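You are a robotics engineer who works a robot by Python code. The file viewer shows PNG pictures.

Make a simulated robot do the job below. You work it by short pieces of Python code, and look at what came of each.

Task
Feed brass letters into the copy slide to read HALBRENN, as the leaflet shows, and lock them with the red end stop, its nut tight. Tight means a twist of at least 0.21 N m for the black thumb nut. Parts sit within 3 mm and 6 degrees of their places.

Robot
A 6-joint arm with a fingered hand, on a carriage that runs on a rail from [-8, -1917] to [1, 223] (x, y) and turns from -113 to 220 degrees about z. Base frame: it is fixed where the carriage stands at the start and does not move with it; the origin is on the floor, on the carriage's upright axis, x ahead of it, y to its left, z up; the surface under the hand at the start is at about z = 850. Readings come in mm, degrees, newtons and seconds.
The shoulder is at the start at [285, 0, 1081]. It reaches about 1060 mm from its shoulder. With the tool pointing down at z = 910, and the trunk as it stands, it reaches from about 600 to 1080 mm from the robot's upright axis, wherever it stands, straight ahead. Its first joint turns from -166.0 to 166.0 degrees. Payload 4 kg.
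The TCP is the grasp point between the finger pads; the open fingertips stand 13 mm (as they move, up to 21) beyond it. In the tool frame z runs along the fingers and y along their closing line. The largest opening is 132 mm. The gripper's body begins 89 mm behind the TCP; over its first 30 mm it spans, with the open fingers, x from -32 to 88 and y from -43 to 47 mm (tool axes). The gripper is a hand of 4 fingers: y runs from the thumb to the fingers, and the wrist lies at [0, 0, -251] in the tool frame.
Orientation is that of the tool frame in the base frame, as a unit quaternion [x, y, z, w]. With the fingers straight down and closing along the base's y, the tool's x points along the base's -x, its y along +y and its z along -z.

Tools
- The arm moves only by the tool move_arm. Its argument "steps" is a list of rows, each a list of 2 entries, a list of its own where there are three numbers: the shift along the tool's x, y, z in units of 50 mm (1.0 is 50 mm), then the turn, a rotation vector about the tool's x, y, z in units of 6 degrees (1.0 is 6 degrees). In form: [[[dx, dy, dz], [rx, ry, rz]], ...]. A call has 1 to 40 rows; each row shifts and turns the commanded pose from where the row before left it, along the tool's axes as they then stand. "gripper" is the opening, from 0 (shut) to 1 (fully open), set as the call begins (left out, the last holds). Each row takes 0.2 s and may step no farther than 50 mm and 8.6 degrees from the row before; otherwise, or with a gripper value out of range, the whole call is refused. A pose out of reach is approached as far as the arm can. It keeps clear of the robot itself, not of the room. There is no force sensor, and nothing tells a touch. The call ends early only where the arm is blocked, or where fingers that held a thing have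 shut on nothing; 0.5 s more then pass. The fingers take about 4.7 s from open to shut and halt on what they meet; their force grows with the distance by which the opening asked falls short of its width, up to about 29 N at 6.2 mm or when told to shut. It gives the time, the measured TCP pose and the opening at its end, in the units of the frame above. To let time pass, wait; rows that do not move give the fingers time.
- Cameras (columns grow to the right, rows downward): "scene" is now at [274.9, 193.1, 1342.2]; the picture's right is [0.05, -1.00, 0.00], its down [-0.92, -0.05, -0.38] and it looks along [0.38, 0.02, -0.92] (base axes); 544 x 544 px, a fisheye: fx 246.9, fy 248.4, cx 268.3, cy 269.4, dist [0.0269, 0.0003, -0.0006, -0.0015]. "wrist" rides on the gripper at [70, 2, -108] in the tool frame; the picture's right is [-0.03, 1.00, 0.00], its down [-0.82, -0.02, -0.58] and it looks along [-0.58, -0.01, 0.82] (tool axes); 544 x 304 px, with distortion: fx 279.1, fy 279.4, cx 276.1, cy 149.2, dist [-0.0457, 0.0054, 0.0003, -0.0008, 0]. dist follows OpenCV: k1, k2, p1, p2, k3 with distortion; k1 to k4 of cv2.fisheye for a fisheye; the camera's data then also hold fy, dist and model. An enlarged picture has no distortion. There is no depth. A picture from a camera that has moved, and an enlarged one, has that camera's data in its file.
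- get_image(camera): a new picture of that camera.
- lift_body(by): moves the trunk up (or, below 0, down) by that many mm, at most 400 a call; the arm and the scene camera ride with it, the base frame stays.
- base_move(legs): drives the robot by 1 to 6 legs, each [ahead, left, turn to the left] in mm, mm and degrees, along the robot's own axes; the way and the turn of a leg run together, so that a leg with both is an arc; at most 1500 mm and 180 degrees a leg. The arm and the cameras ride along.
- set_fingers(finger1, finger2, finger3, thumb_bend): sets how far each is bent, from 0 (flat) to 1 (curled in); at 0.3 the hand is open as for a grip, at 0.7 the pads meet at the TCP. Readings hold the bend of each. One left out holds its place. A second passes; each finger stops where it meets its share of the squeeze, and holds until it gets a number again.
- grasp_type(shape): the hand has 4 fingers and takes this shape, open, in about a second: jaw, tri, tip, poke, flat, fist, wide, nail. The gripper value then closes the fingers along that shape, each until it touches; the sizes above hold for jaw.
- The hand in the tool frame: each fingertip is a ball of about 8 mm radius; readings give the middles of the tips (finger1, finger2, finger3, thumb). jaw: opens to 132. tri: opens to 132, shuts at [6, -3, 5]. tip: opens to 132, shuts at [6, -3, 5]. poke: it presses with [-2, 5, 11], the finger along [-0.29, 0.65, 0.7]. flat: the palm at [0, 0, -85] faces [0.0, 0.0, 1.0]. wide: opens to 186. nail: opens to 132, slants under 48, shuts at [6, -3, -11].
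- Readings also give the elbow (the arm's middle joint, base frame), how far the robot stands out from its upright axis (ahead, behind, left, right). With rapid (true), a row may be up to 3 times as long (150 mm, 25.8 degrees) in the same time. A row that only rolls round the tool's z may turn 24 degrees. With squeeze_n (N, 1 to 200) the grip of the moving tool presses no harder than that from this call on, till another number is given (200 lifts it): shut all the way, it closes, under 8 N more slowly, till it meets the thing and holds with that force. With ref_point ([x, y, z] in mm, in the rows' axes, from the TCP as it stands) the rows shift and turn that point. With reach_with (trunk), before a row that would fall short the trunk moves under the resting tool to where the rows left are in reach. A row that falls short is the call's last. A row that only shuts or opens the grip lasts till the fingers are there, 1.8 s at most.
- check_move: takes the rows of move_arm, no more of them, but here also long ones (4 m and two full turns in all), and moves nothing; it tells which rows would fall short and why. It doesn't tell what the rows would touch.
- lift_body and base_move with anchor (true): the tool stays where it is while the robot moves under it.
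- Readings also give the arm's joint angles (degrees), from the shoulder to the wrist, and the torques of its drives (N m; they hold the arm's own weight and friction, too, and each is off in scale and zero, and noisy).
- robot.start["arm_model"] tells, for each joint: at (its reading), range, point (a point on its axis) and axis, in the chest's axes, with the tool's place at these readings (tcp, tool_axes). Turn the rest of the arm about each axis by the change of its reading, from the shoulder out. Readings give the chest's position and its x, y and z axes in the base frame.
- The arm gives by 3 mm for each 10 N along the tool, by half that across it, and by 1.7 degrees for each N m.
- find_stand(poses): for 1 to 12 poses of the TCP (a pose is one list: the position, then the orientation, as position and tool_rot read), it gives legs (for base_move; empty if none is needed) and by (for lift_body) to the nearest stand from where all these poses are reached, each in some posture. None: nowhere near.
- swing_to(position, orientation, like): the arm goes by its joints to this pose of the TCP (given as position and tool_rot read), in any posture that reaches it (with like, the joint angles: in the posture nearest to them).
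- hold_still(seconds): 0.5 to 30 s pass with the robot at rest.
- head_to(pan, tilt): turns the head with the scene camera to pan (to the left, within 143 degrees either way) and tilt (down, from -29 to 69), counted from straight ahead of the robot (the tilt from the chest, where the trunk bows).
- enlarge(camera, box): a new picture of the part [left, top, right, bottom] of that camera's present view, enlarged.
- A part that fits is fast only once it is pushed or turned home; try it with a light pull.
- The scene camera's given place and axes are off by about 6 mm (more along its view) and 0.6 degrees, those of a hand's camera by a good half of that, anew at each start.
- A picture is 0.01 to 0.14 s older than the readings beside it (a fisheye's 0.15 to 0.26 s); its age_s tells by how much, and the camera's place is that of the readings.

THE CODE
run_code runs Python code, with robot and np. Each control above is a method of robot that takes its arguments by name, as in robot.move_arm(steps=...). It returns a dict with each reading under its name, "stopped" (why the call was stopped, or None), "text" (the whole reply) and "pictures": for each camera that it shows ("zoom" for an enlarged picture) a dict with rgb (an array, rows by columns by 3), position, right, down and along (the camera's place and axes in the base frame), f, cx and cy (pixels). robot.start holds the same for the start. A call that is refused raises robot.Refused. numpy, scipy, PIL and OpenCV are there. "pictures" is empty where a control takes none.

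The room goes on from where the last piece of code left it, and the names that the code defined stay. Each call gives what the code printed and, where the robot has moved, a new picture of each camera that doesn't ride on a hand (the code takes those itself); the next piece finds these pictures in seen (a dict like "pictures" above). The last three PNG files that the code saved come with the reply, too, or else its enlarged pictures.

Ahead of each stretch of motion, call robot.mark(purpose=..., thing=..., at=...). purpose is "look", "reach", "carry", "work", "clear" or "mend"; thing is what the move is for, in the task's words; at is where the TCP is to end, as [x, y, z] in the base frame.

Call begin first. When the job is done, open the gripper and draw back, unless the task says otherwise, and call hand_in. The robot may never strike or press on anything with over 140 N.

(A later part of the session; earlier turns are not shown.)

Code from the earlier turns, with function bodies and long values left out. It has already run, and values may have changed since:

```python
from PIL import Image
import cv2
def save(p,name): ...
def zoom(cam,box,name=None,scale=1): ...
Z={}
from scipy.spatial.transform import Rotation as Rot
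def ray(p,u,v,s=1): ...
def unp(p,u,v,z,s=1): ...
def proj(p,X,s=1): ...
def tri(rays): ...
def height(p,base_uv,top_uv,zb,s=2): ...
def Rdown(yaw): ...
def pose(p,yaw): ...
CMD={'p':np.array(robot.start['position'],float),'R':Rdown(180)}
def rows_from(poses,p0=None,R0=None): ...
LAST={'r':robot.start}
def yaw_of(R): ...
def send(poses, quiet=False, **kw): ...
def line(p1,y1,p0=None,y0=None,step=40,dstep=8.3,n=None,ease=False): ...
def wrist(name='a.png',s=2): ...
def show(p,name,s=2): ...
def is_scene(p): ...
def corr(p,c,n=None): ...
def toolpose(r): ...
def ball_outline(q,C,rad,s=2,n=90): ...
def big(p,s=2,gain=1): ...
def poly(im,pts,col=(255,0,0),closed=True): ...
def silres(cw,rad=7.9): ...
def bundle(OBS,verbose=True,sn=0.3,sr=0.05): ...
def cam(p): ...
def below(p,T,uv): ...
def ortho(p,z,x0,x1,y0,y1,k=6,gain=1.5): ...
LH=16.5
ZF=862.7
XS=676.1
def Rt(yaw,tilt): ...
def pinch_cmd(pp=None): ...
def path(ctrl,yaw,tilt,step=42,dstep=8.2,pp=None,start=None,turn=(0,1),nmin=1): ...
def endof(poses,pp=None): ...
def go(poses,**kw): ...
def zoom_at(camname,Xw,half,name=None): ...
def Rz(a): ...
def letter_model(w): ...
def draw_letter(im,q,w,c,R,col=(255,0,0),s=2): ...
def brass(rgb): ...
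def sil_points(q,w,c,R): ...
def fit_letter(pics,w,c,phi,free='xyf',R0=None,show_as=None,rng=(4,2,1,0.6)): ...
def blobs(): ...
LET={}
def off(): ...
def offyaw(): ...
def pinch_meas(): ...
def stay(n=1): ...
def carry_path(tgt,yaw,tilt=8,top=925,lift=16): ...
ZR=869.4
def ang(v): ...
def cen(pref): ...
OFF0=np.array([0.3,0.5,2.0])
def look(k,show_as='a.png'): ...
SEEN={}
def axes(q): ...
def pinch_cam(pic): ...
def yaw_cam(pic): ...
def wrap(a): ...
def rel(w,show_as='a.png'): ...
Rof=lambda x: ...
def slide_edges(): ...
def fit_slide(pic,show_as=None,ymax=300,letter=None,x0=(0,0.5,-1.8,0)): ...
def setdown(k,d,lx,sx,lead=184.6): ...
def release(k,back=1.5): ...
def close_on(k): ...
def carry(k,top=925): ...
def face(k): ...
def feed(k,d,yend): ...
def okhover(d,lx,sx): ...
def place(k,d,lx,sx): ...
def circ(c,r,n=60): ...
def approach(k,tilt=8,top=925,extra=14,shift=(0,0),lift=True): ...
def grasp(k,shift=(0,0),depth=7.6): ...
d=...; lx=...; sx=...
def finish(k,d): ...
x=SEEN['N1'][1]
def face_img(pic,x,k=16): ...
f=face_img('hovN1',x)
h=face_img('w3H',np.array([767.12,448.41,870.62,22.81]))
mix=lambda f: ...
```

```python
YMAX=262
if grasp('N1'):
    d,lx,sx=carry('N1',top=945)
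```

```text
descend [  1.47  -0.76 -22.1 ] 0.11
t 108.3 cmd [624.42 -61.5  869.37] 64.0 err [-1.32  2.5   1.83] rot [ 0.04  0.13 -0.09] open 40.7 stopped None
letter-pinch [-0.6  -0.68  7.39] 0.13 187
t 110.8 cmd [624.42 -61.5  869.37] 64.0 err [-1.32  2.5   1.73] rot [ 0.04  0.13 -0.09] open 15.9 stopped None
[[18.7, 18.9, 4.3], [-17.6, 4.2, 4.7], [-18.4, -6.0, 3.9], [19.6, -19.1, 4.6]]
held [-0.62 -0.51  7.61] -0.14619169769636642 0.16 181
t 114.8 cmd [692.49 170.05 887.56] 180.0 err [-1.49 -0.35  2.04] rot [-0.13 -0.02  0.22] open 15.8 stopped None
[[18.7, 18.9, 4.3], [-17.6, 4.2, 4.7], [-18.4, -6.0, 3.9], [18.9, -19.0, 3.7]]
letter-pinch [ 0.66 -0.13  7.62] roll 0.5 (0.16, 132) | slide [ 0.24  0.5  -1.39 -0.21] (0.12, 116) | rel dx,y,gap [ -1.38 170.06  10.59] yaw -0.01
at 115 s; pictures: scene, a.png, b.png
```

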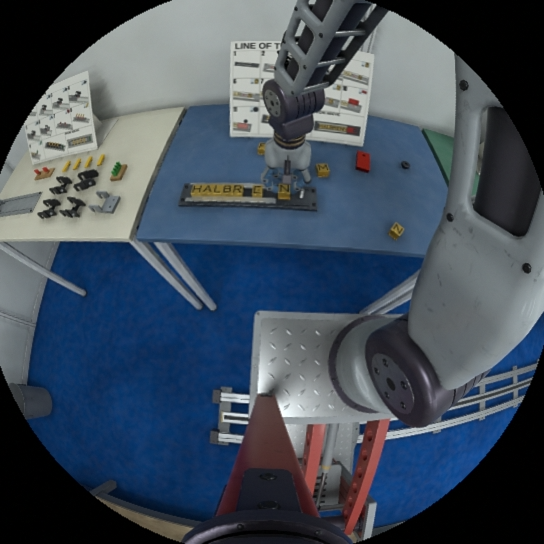

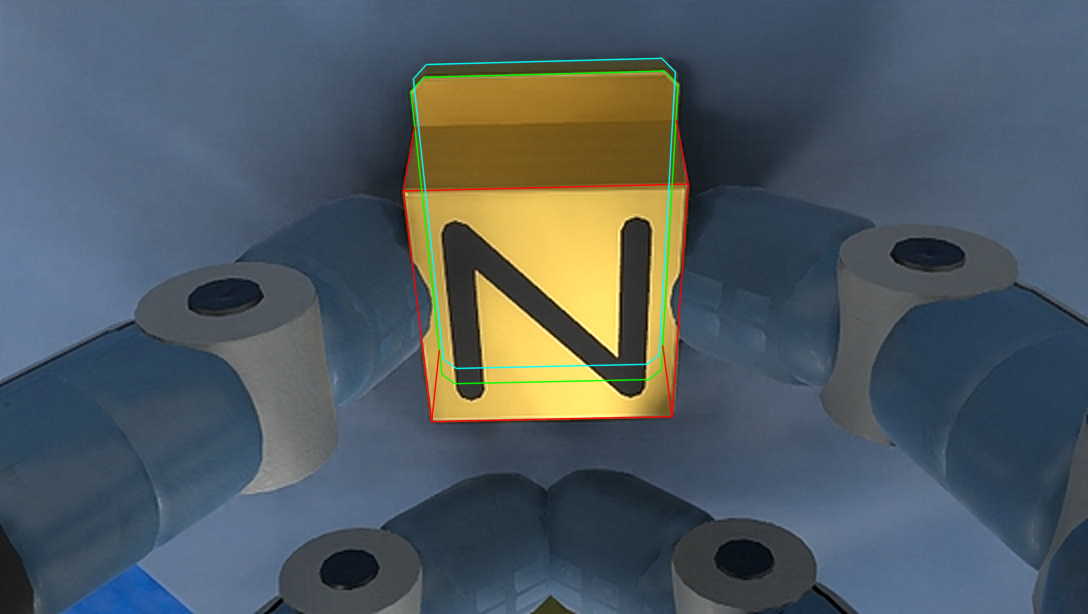

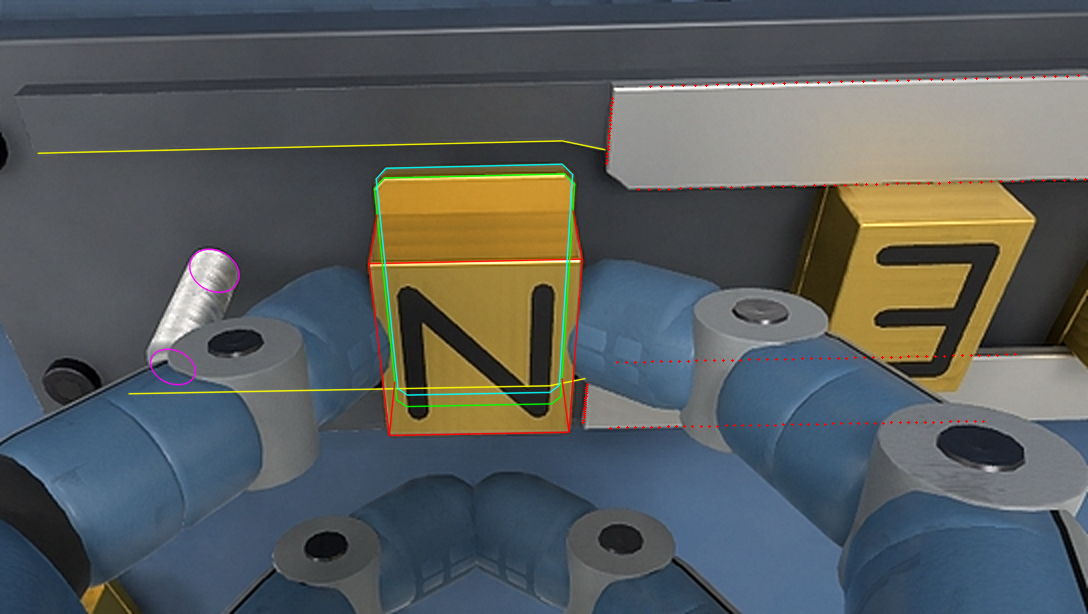

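```python
d[2]-=0.8
d,lx,sx=setdown('N1',d,lx,sx)
if abs(d[0])<1.6 and d[2]<2.2 and abs(lx[5])<3:
    print(finish('N1',d));Z['s']=zoom_at('scene',[XS,220,875],70,'c.png')
print(face('N1'),face('N2'))
```

```text
t 115.8 cmd [693.95 170.91 877.56] 180.0 err [-0.75 -0.21  3.44] rot [-0.13  0.29  0.21] open 15.9 stopped None
cmd pinch [676.76 170.91 869.99] [[18.7, 18.9, 4.3], [-17.6, 4.2, 4.7], [-18.4, -6.0, 3.9], [18.9, -19.0, 3.7]]
letter-pinch [ 0.07 -0.    8.28] roll -1.5 (0.24, 130) | slide [ 1.08  1.05 -3.27 -0.07] (0.2, 115) | rel dx,y,gap [ -0.48 171.69   2.22] yaw 0.19
248.52636650171053 221.16120748886527
at 116 s; pictures: scene, a.png
```

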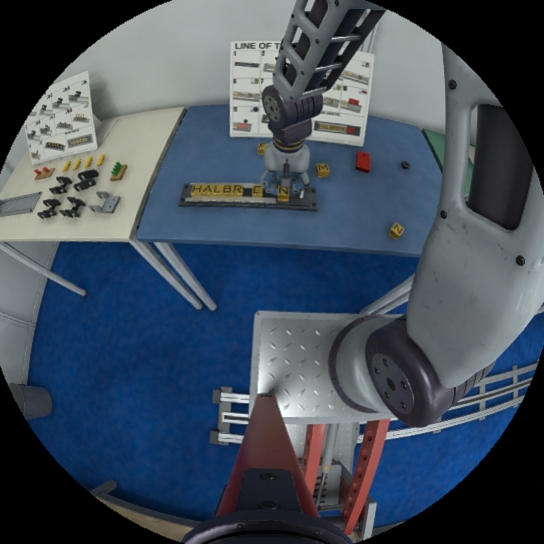

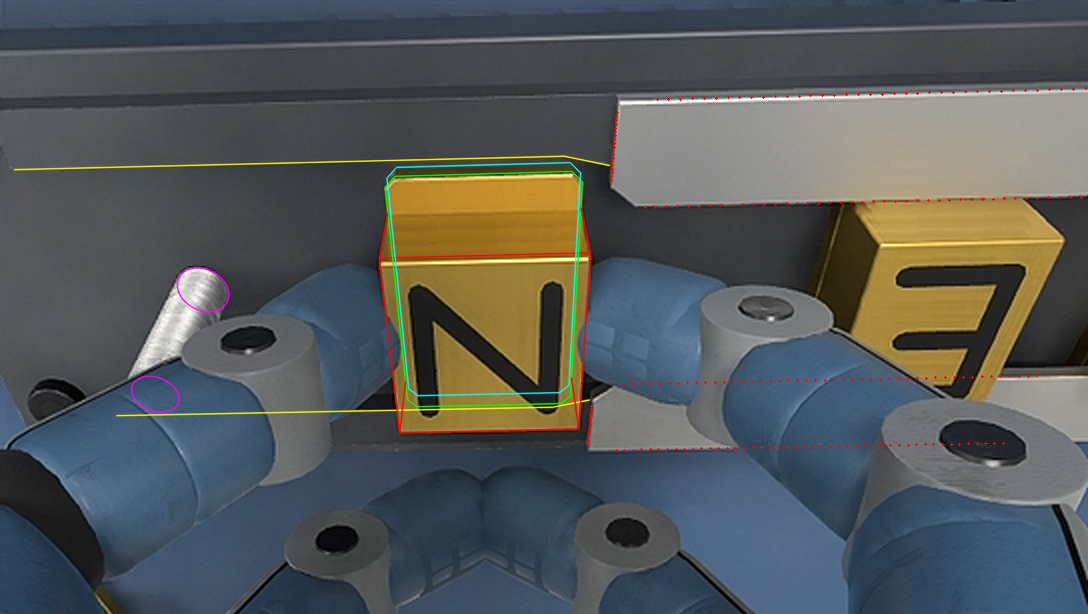

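```python
def feed(k,d,yend,sink=0.):
    p0=pinch_cmd();L=yend-d[1]+1.0;dx=-d[0]*0.7;y,t=CMD['yaw'],CMD['tilt'];ps=[];s=None
    if sink: ps=path([p0+[0,1,-sink]],y,t);s=endof(ps)
    ps+=path([p0+[dx,min(24,L),-sink]],y,t,step=5,start=s)
    if L>24: ps+=path([p0+[dx,L,-sink+0.5]],y,t,step=7,start=endof(ps))
    robot.mark(purpose='work',thing='brass letter '+k[0],at=list(map(float,ps[-1][0])))
    r=go(ps);print(r['fingertips'],r['joint torques'])
    Z['fed']=zoom_at('wrist',pinch_meas()+[-8,25,-5],90,'b.png')
    return r
k='N1';w=LET[k][6];r=feed(k,np.array([0,171.7,0]),face(k)-26.5-w/2,sink=0.9)
if not r['stopped'] and abs(r['position'][1]-CMD['p'][1])<3:
    r=release(k);Z['rls']=zoom_at('wrist',pinch_meas()+[-8,25,-5],90,'b.png');Z['s']=zoom_at('scene',[XS,220,875],70,'c.png')
```

```text
t 117.8 cmd [693.95 208.56 877.16] 180.0 err [-2.85  1.64  1.74] rot [-0.25  0.17  0.2 ] open 16.1 stopped None
[[18.7, 18.9, 4.3], [-17.6, 4.2, 4.7], [-18.4, -6.0, 3.9], [18.9, -19.0, 3.7]] [-0.13, -15.93, 1.22, -5.82, -0.03, -0.49, 0.14]
t 119.3 cmd [693.95 208.56 877.16] 180.0 err [-1.45 -0.56  2.24] rot [-0.02  0.06  0.34] open 35.5 stopped None
[[17.7, 21.9, 3.4], [-18.3, 23.1, 5.5], [-17.2, -22.9, 4.9], [18.5, -27.4, 4.3]]
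at 119 s; pictures: scene, b.png, c.png
```

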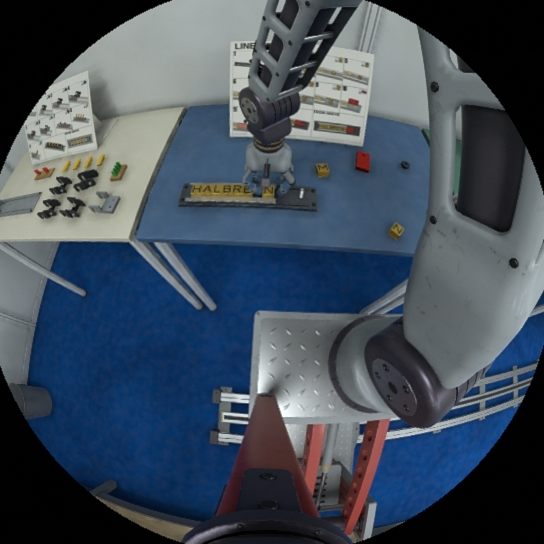

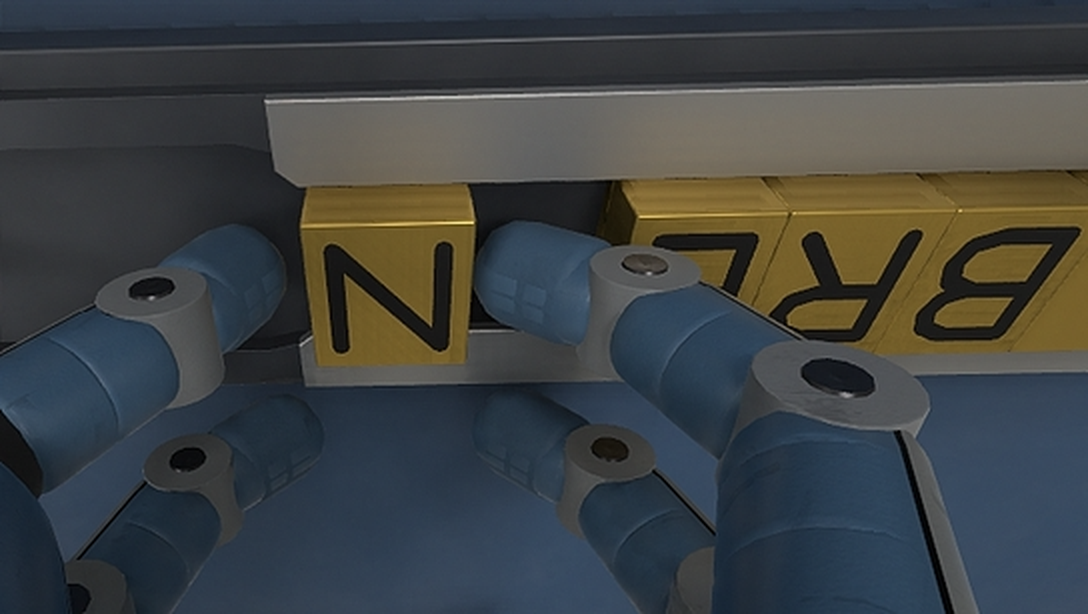

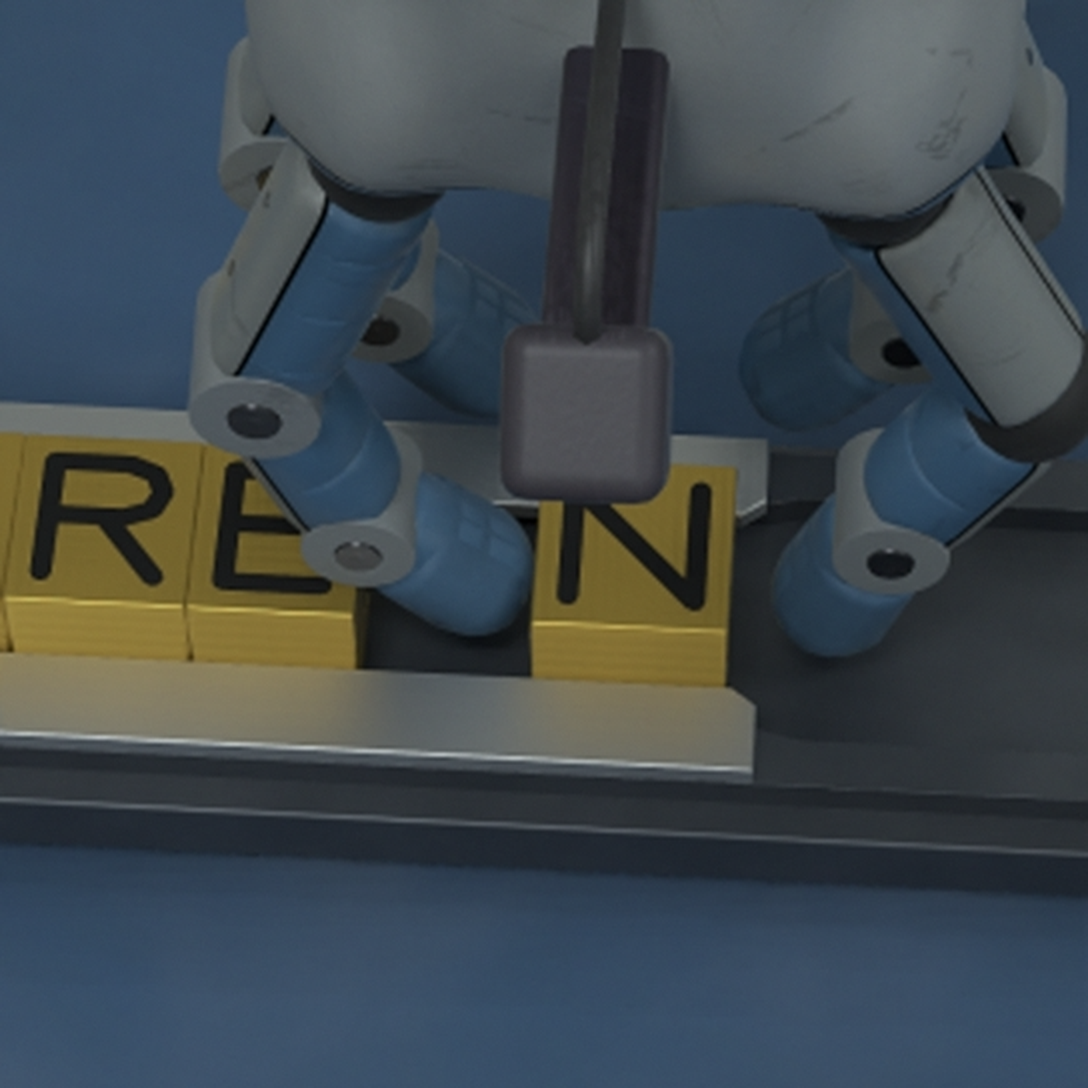

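```python
q=cam('s');ys=[unp(q,*uv,ZF+LH,2)[1] for uv in [(356,608),(531,623),(728,630)]];print(ys,unp(q,752,769,ZR,2))
q=cam('rls');yw=[unp(q,*uv,ZF+LH-2,2)[1] for uv in [(636,217),(476,223),(300,227)]];print(yw,unp(q,266,100,ZR-2,2),pinch_cam('rls'))
def rolled(T,tip,a,yaw=None,tilt=None):
    yaw=CMD['yaw'] if yaw is None else yaw;tilt=CMD['tilt'] if tilt is None else tilt
    R=Rot.from_rotvec([np.radians(a),0,0]).as_matrix()@Rt(yaw,tilt);return (T-R@tip,yaw,R,tilt)
tip=np.array([18.3,-26.5,4.6]);T0=CMD['p']+CMD['R']@tip
push=(yw[0]-yw[1])+(yw[2]-(pinch_cam('rls')[1]-26.5+8))+1.5;print('push',push)
ps=[rolled(T0+[0,dy,dz],tip,a) for dy,dz,a in [(0,1.5,6.5),(1,2.5,13),(3,2.5,20)]]+[rolled(T0+[0,dy,2.5],tip,20) for dy in np.linspace(3,push,6)[1:]]
c=robot.check_move(steps=rows_from([(x[0],x[2]) for x in ps]))['text'];print(c)
if c.startswith('every') and 26<push<33:
    robot.mark(purpose='work',thing='brass letter N',at=list(map(float,ps[-1][0])))
    r=go(ps);print(r['fingertips'],r['joint angles'])
    Z['rls']=zoom_at('wrist',[XS-8,235,875],90,'b.png');Z['s']=zoom_at('scene',[XS,220,875],70,'c.png')
```

```text
[np.float64(246.087714590279), np.float64(221.25183352065523), np.float64(193.44718801062274)] [646.31 189.03 869.4 ]
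[np.float64(247.09118829437847), np.float64(221.81814082555172), np.float64(193.74823190321416)] [647.53 189.49 867.4 ] [676.68 208.71 870.36]
push 30.313529729469337
every row is in reach
fingertips at the last pose, as now bent (base frame): [[676.0, 258.0, 891.0], [712.0, 258.0, 895.0], [712.0, 215.0, 879.0], [675.0, 213.0, 873.0]]
t 121.4 cmd [693.95 234.81 888.29] 180.0 err [ 0.95 -1.11  3.01] rot [-0.27  0.03  0.16] open 32.8 stopped None
[[18.3, 24.0, 4.5], [-18.3, 24.1, 5.3], [-17.2, -22.9, 4.9], [19.1, -25.7, 6.0]] [-21.9, 24.3, 0.0, 131.5, 60.5, 17.2, -124.3]
at 121 s; pictures: scene, b.png, c.png
```

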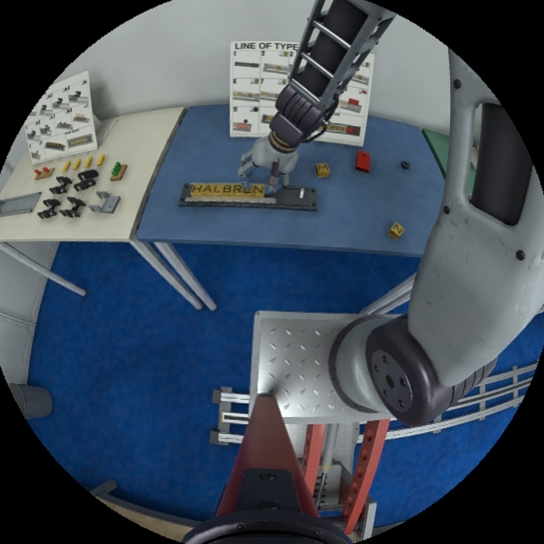

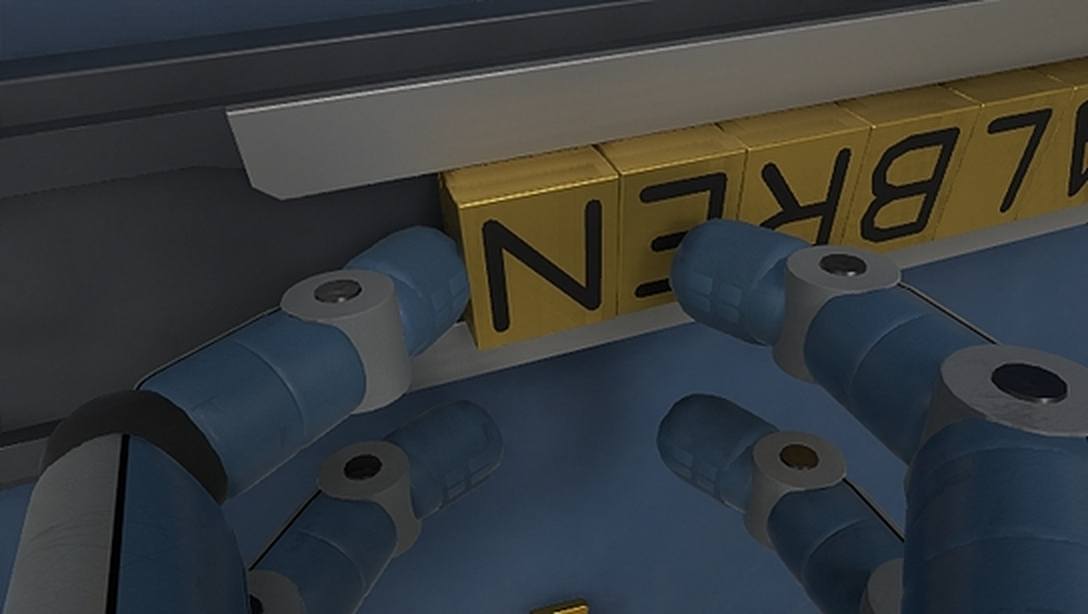

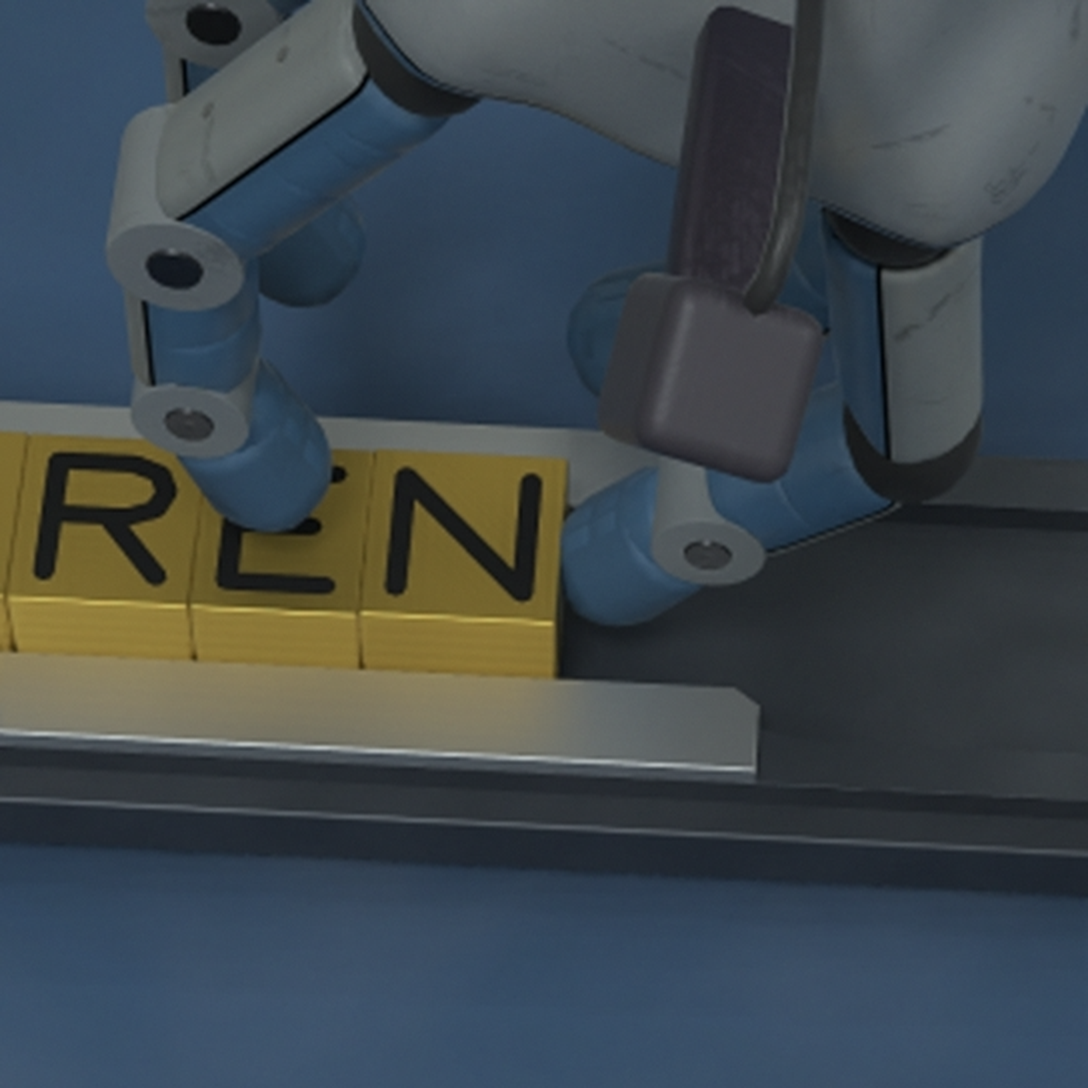

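```python
def unroll():
    T=CMD['p']+CMD['R']@tip
    return [rolled(T+[0,dy,dz],tip,a) for dy,dz,a in [(-4,7,15),(-10,20,7.5),(-22,34,0)]]
k='N2';L=LET[k];L[6]=27.4;a=unroll();s=endof(a);tgt=np.r_[L[:2],886]-OFF0
b=path([s[0]+[-5,-40,25],[tgt[0],tgt[1],935],tgt],139,8,start=s,turn=(0,0.95))
c=robot.check_move(steps=rows_from([(x[0],x[2]) for x in a+b]+[(b[-1][0]-[3,0,25],b[-1][2])]))['text'];print(c)
if c.startswith('every'):
    robot.mark(purpose='reach',thing='brass letter N',at=list(map(float,b[-1][0]-[0,0,22])))
    r=go(a+b,gripper=41.4/132);print(r['fingertips'],r['joint angles'],r['chest position']);print(look(k))
```

```text
every row is in reach
fingertips at the last pose, as now bent (base frame): [[612.0, -99.0, 860.0], [639.0, -122.0, 865.0], [608.0, -157.0, 866.0], [579.0, -136.0, 859.0]]
t 124.3 cmd [ 613.08 -128.3   891.47] 139.0 err [-1.48  1.    0.53] rot [ 0.16 -0.01  0.18] open 40.3 stopped None
[[18.3, 28.2, 4.4], [-18.7, 27.7, 4.7], [-18.7, -28.4, 4.6], [19.7, -28.2, 5.0]] [19.2, 15.2, 0.0, 144.4, -12.6, 13.2, -56.3] [284.2, -0.0, 1082.4]
N2 seen [ 599.35 -117.88  868.52  -40.91] [ 599.07 -117.61  869.35  -40.91    0.      0.     27.49] 0.08 195 pinch [ 598.56 -116.02  884.56]
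True
at 124 s; pictures: scene, a.png
```

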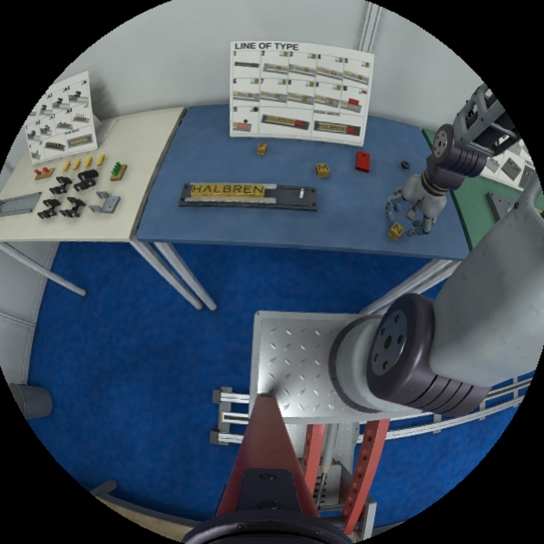

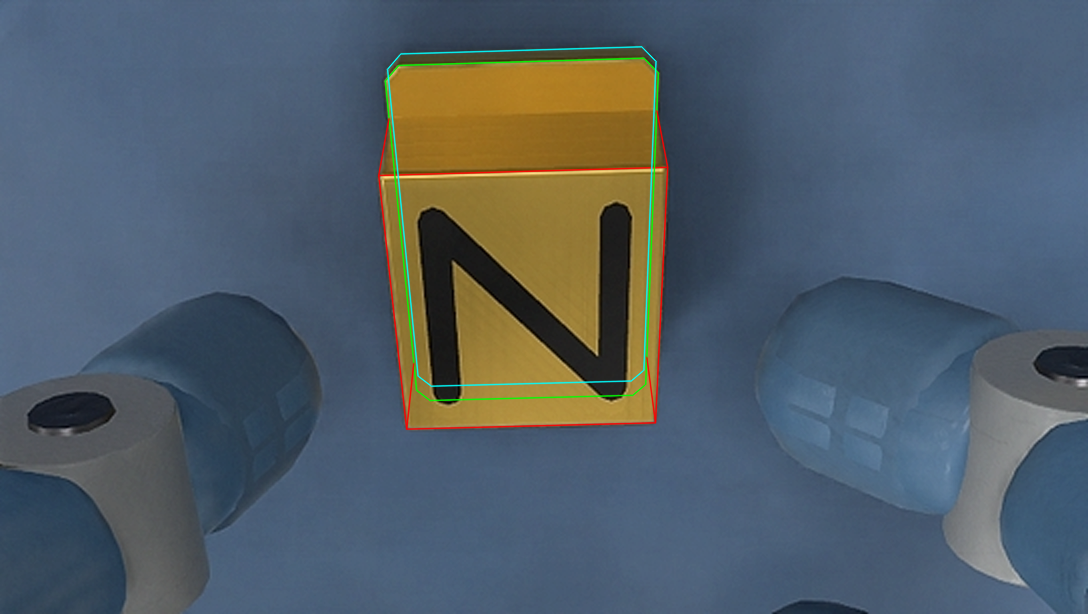

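```python
Z['sLine']=zoom_at('scene',[XS,200,875],70,'c.png')
if grasp('N2'):
    out=carry('N2',top=945)
    if out: d,lx,sx=out
```

```text
descend [ -0.38  -1.24 -21.14] -0.11
t 125.2 cmd [ 612.67 -129.56  870.33] 138.9 err [-0.47  0.76 -0.93] rot [-0.04  0.05 -0.08] open 40.3 stopped None
letter-pinch [-0.33  0.77  7.83] 0.14 191
t 127.8 cmd [ 612.67 -129.56  870.33] 138.9 err [-0.27  0.46 -0.83] rot [-0.14  0.09 -0.09] open 14.4 stopped None
[[18.2, 20.8, 3.4], [-18.4, 5.9, 3.8], [-18.4, -4.6, 4.5], [18.6, -16.8, 5.3]]
held [0.22 2.27 7.66] 0.07643941716409586 0.16 181
t 130.7 cmd [694.56 167.8  887.51] 180.0 err [-0.76  0.1   1.99] rot [-0.23 -0.02 -0.02] open 14.3 stopped None
[[18.2, 20.8, 3.4], [-18.4, 5.9, 3.8], [-18.4, -4.6, 4.5], [18.6, -16.8, 5.3]]
letter-pinch [-1.4   1.81  7.54] roll -0.4 (0.18, 139) | slide [ 0.81  0.98 -3.02 -0.22] (0.13, 78) | rel dx,y,gap [ -0.93 169.61  10.82] yaw 0.08
at 131 s; pictures: scene, c.png, a.png, b.png
```

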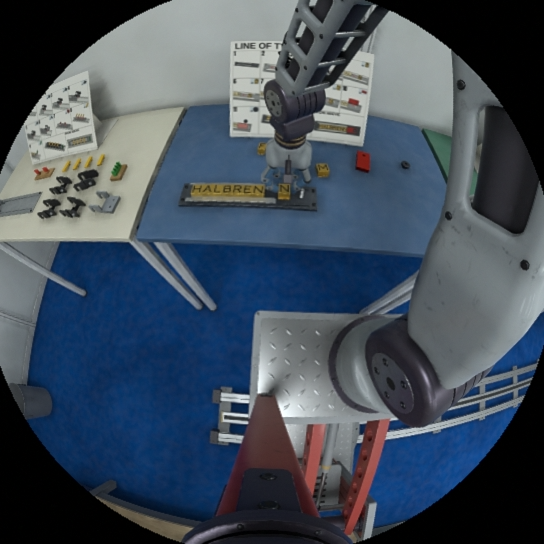

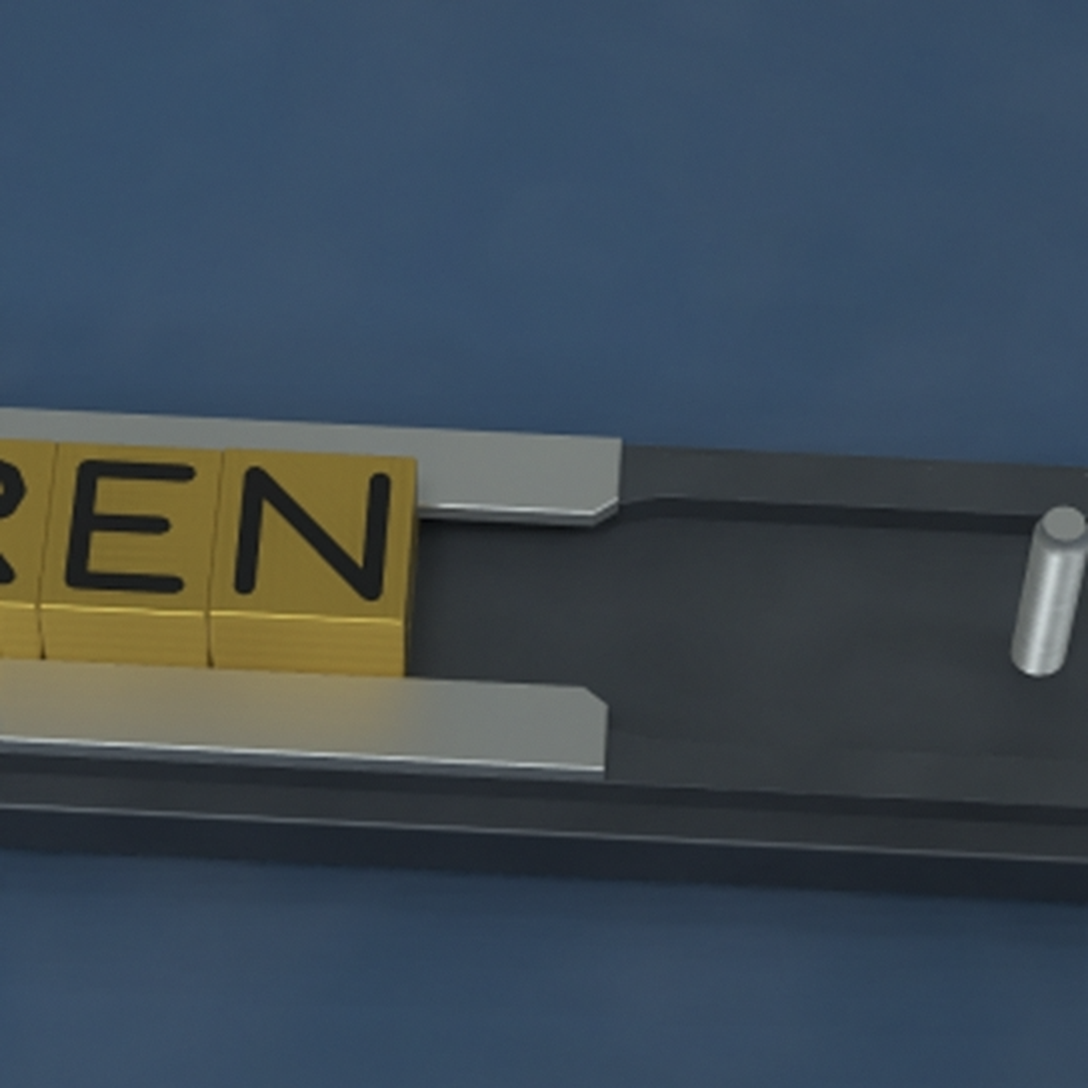

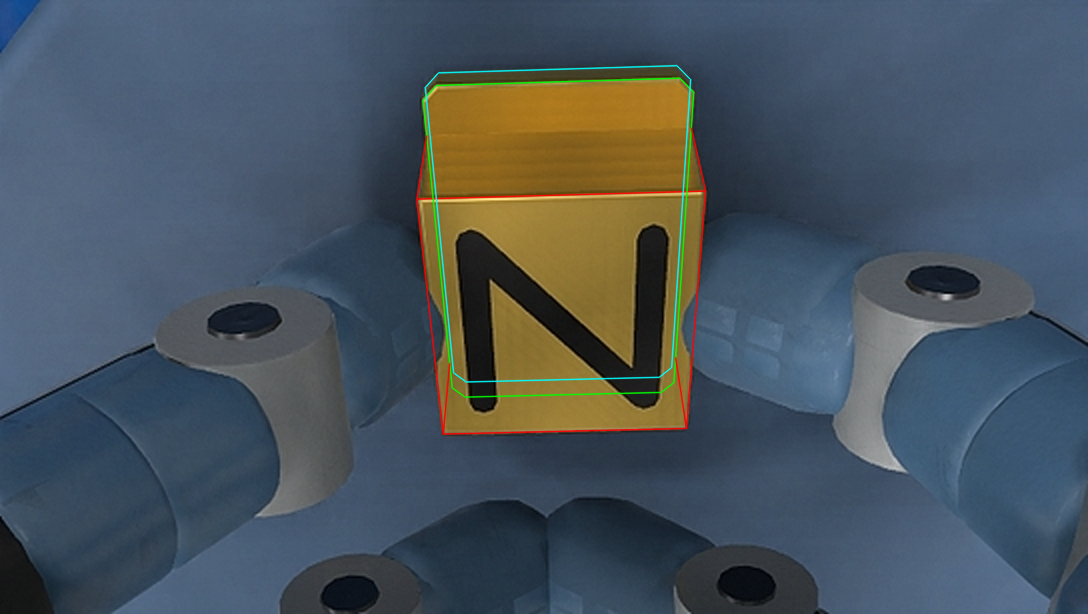

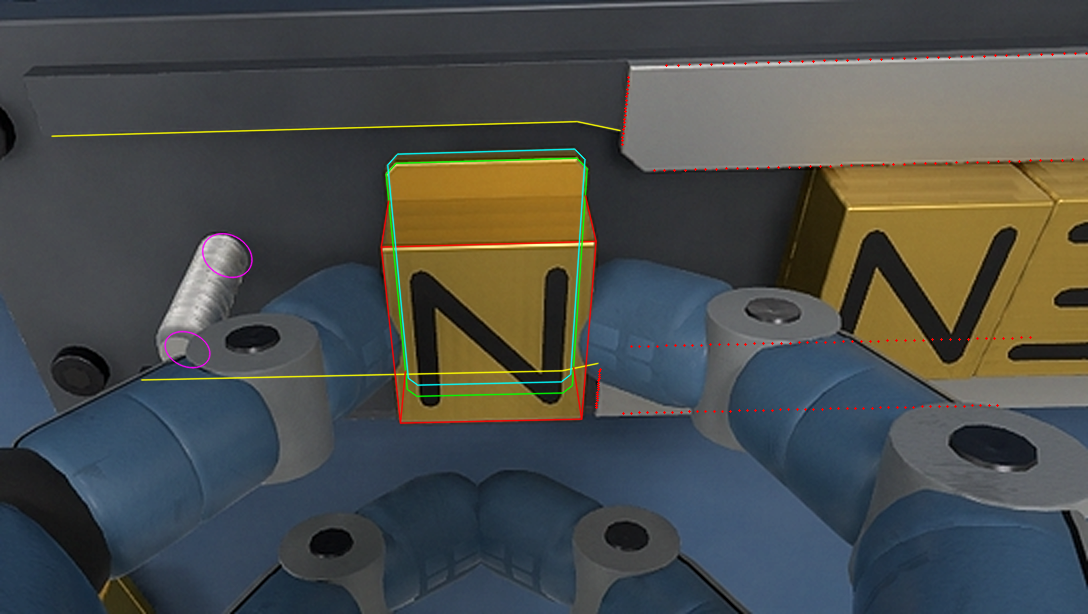

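```python
print(unp(cam('sLine'),404,621,ZF+LH,2),unp(cam('sLine'),604,769,ZR,2))
d[2]=9.9;d[0]=-0.4
k='N2';w=LET[k][6]
d,lx,sx=setdown(k,d,lx,sx)
if abs(d[0])<1.9 and d[2]<3.2 and abs(lx[5])<3:
    r=feed(k,np.array([d[0]*0.5,d[1],0]),218.4-26-w/2,sink=0.4)
    if not r['stopped'] and abs(r['position'][1]-CMD['p'][1])<3:
        r=release(k);Z['rls']=zoom_at('wrist',pinch_meas()+[-8,10,-5],80,'b.png');Z['s']=zoom_at('scene',[XS,180,875],70,'c.png')
```

```text
[662.13 218.66 879.2 ] [645.97 189.38 869.4 ]
t 131.6 cmd [694.89 169.02 877.23] 179.9 err [-0.79  0.88  1.97] rot [0.   0.16 0.08] open 14.4 stopped None
cmd pinch [677.63 169.05 869.84] [[18.2, 20.8, 3.4], [-18.4, 5.9, 3.8], [-18.4, -4.6, 4.5], [18.6, -16.8, 5.3]]
letter-pinch [-1.61  1.78  8.19] roll -1.0 (0.22, 144) | slide [-0.53  0.78 -1.41 -0.  ] (0.15, 99) | rel dx,y,gap [ -0.65 170.94   1.83] yaw -0.06
t 132.7 cmd [695.12 177.74 876.83] 179.9 err [-0.72 -0.34  2.97] rot [-0.11  0.28 -0.04] open 14.4 stopped None
[[18.2, 20.8, 3.4], [-18.4, 5.9, 3.8], [-18.4, -4.6, 4.5], [18.6, -16.8, 5.3]] [-0.69, -17.32, 1.33, -5.58, -0.04, 0.09, 0.08]
t 134.4 cmd [695.12 177.74 876.83] 179.9 err [-1.32 -1.14  2.77] rot [-0.01  0.28  0.19] open 33.4 stopped None
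[[18.4, 27.0, 4.7], [-17.6, 23.0, 5.3], [-18.3, -24.2, 4.3], [18.8, -23.7, 5.0]]
at 134 s; pictures: scene, a.png, b.png, c.png
```

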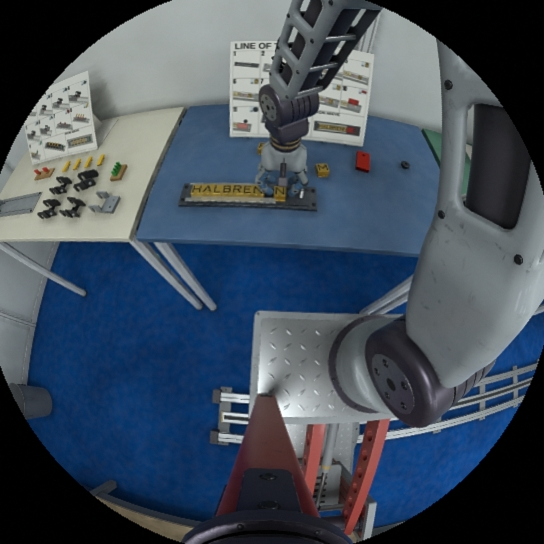

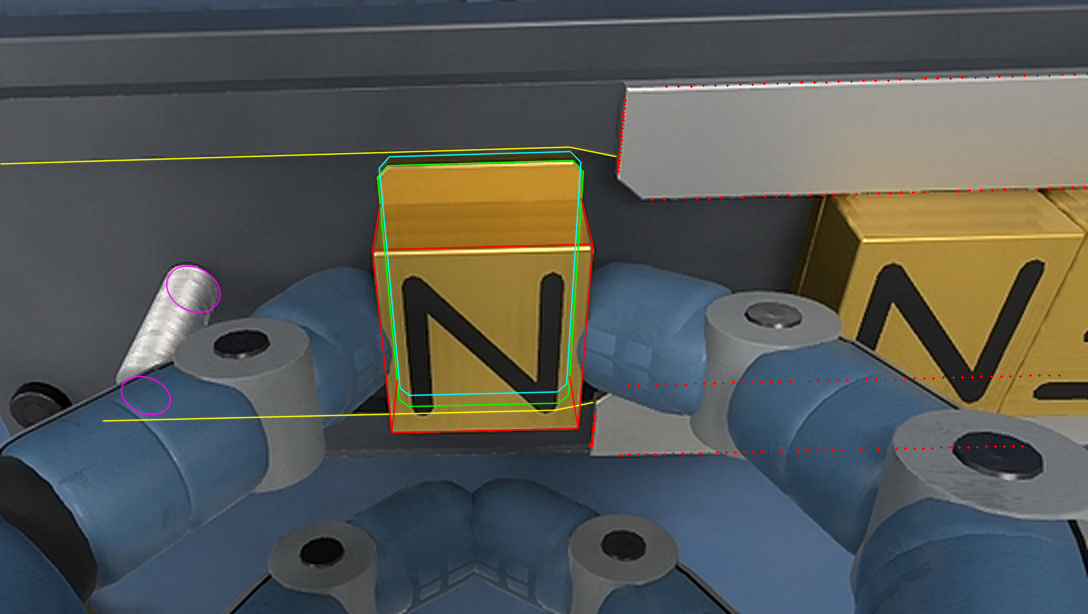

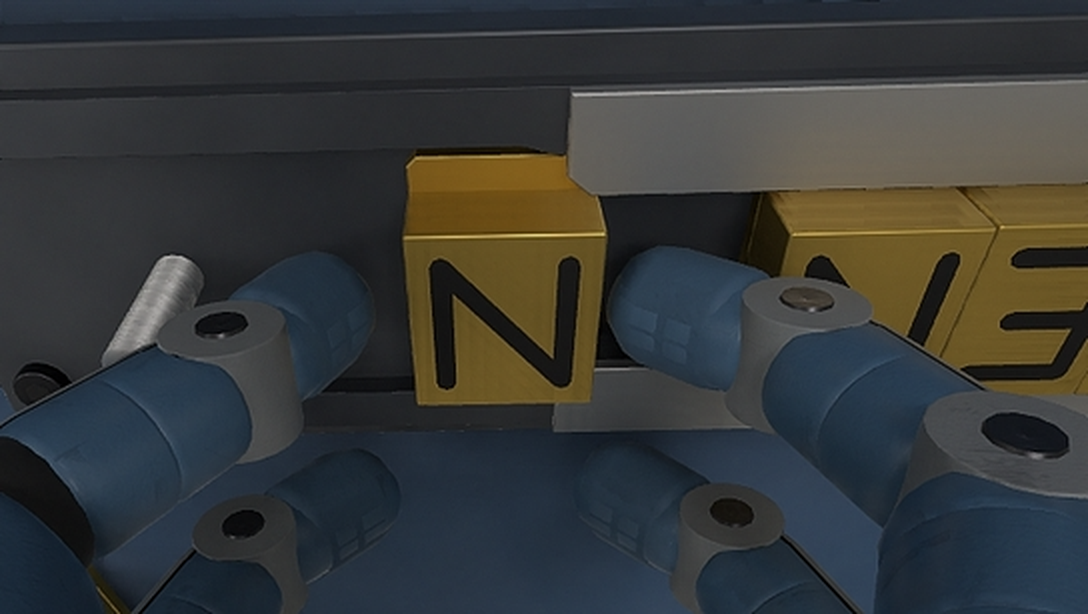

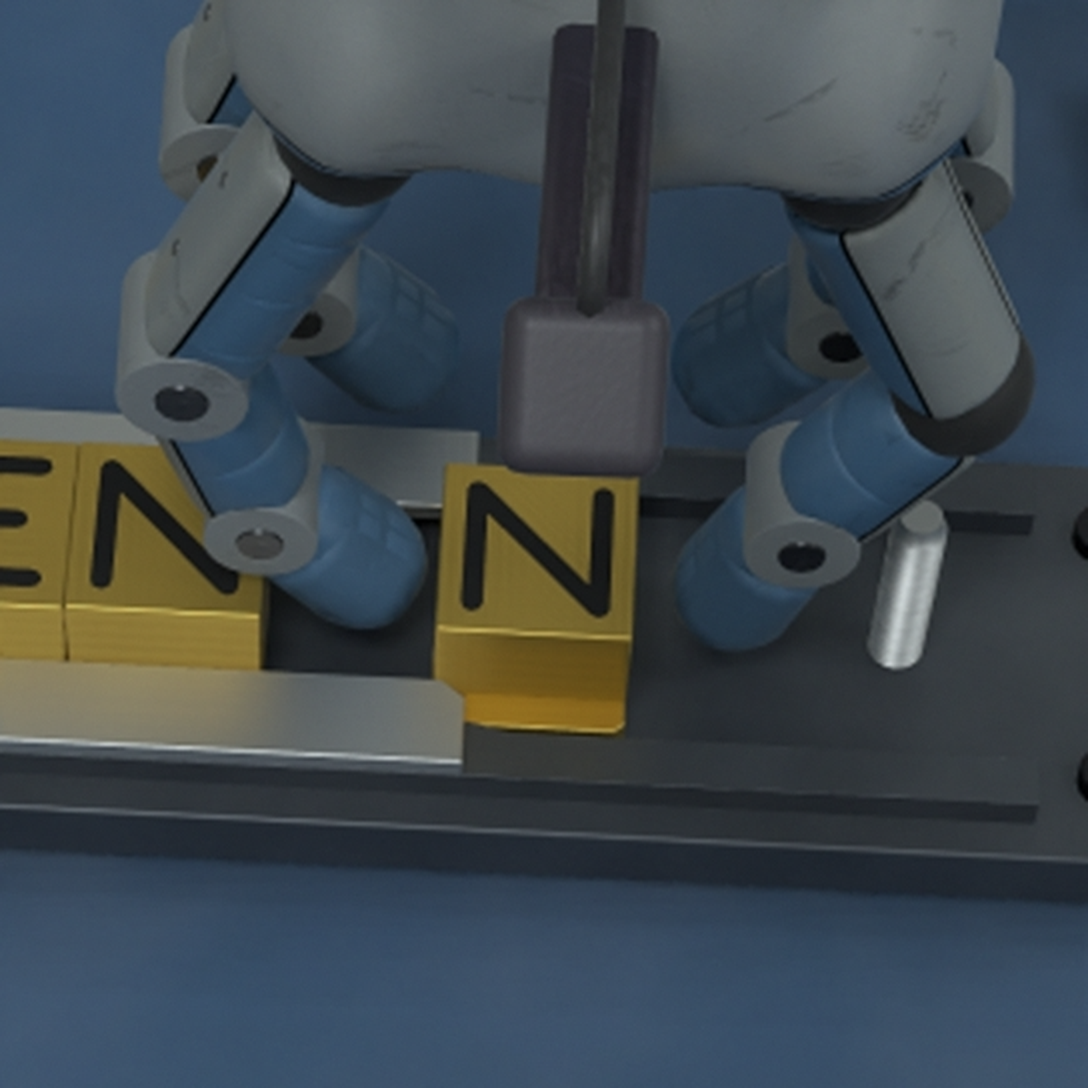

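```python
q=cam('rls');yw=[unp(q,*uv,ZF+LH-2,2)[1] for uv in [(791,232),(607,234),(404,238)]];print(yw,pinch_cam('rls'))
tip=np.array([18.3,-23.7,4.8]);T0=CMD['p']+CMD['R']@tip
push=(yw[0]-yw[1])+(yw[2]-(pinch_cam('rls')[1]-23.7+8))+2.5;print('push',push)
ps=[rolled(T0+[dx,dy,dz],tip,a) for dx,dy,dz,a in [(-0.6,2.5,2,6.5),(-1.2,6,3,13),(-1.2,10,2.8,20)]]+[rolled(T0+[-1.2,dy,2.5],tip,20) for dy in np.linspace(10,push,6)[1:]]
c=robot.check_move(steps=rows_from([(x[0],x[2]) for x in ps]))['text'];print(c)
if c.startswith('every') and 28<push<35:
    robot.mark(purpose='work',thing='brass letter N',at=list(map(float,ps[-1][0])))
    r=go(ps);print(r['fingertips'],r['joint angles'])
    Z['rls']=zoom_at('wrist',[XS-8,205,875],90,'b.png');Z['s']=zoom_at('scene',[XS,200,875],70,'c.png')
```

```text
[np.float64(220.4384272488295), np.float64(195.15801286095257), np.float64(167.1980484945056)] [676.28 177.98 871.67]
push 32.69515847863647
every row is in reach
fingertips at the last pose, as now bent (base frame): [[676.0, 235.0, 892.0], [712.0, 230.0, 893.0], [711.0, 185.0, 878.0], [675.0, 187.0, 873.0]]
t 136.5 cmd [693.92 206.54 886.99] 179.9 err [-0.72  0.56  0.71] rot [-0.38 -0.1   0.12] open 32.1 stopped None
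[[17.5, 24.5, 4.1], [-17.6, 23.0, 5.3], [-18.3, -24.2, 4.3], [18.9, -25.0, 6.0]] [-18.1, 24.0, 0.0, 132.8, 60.6, 18.4, -128.1]
at 137 s; pictures: scene, b.png, c.png
```

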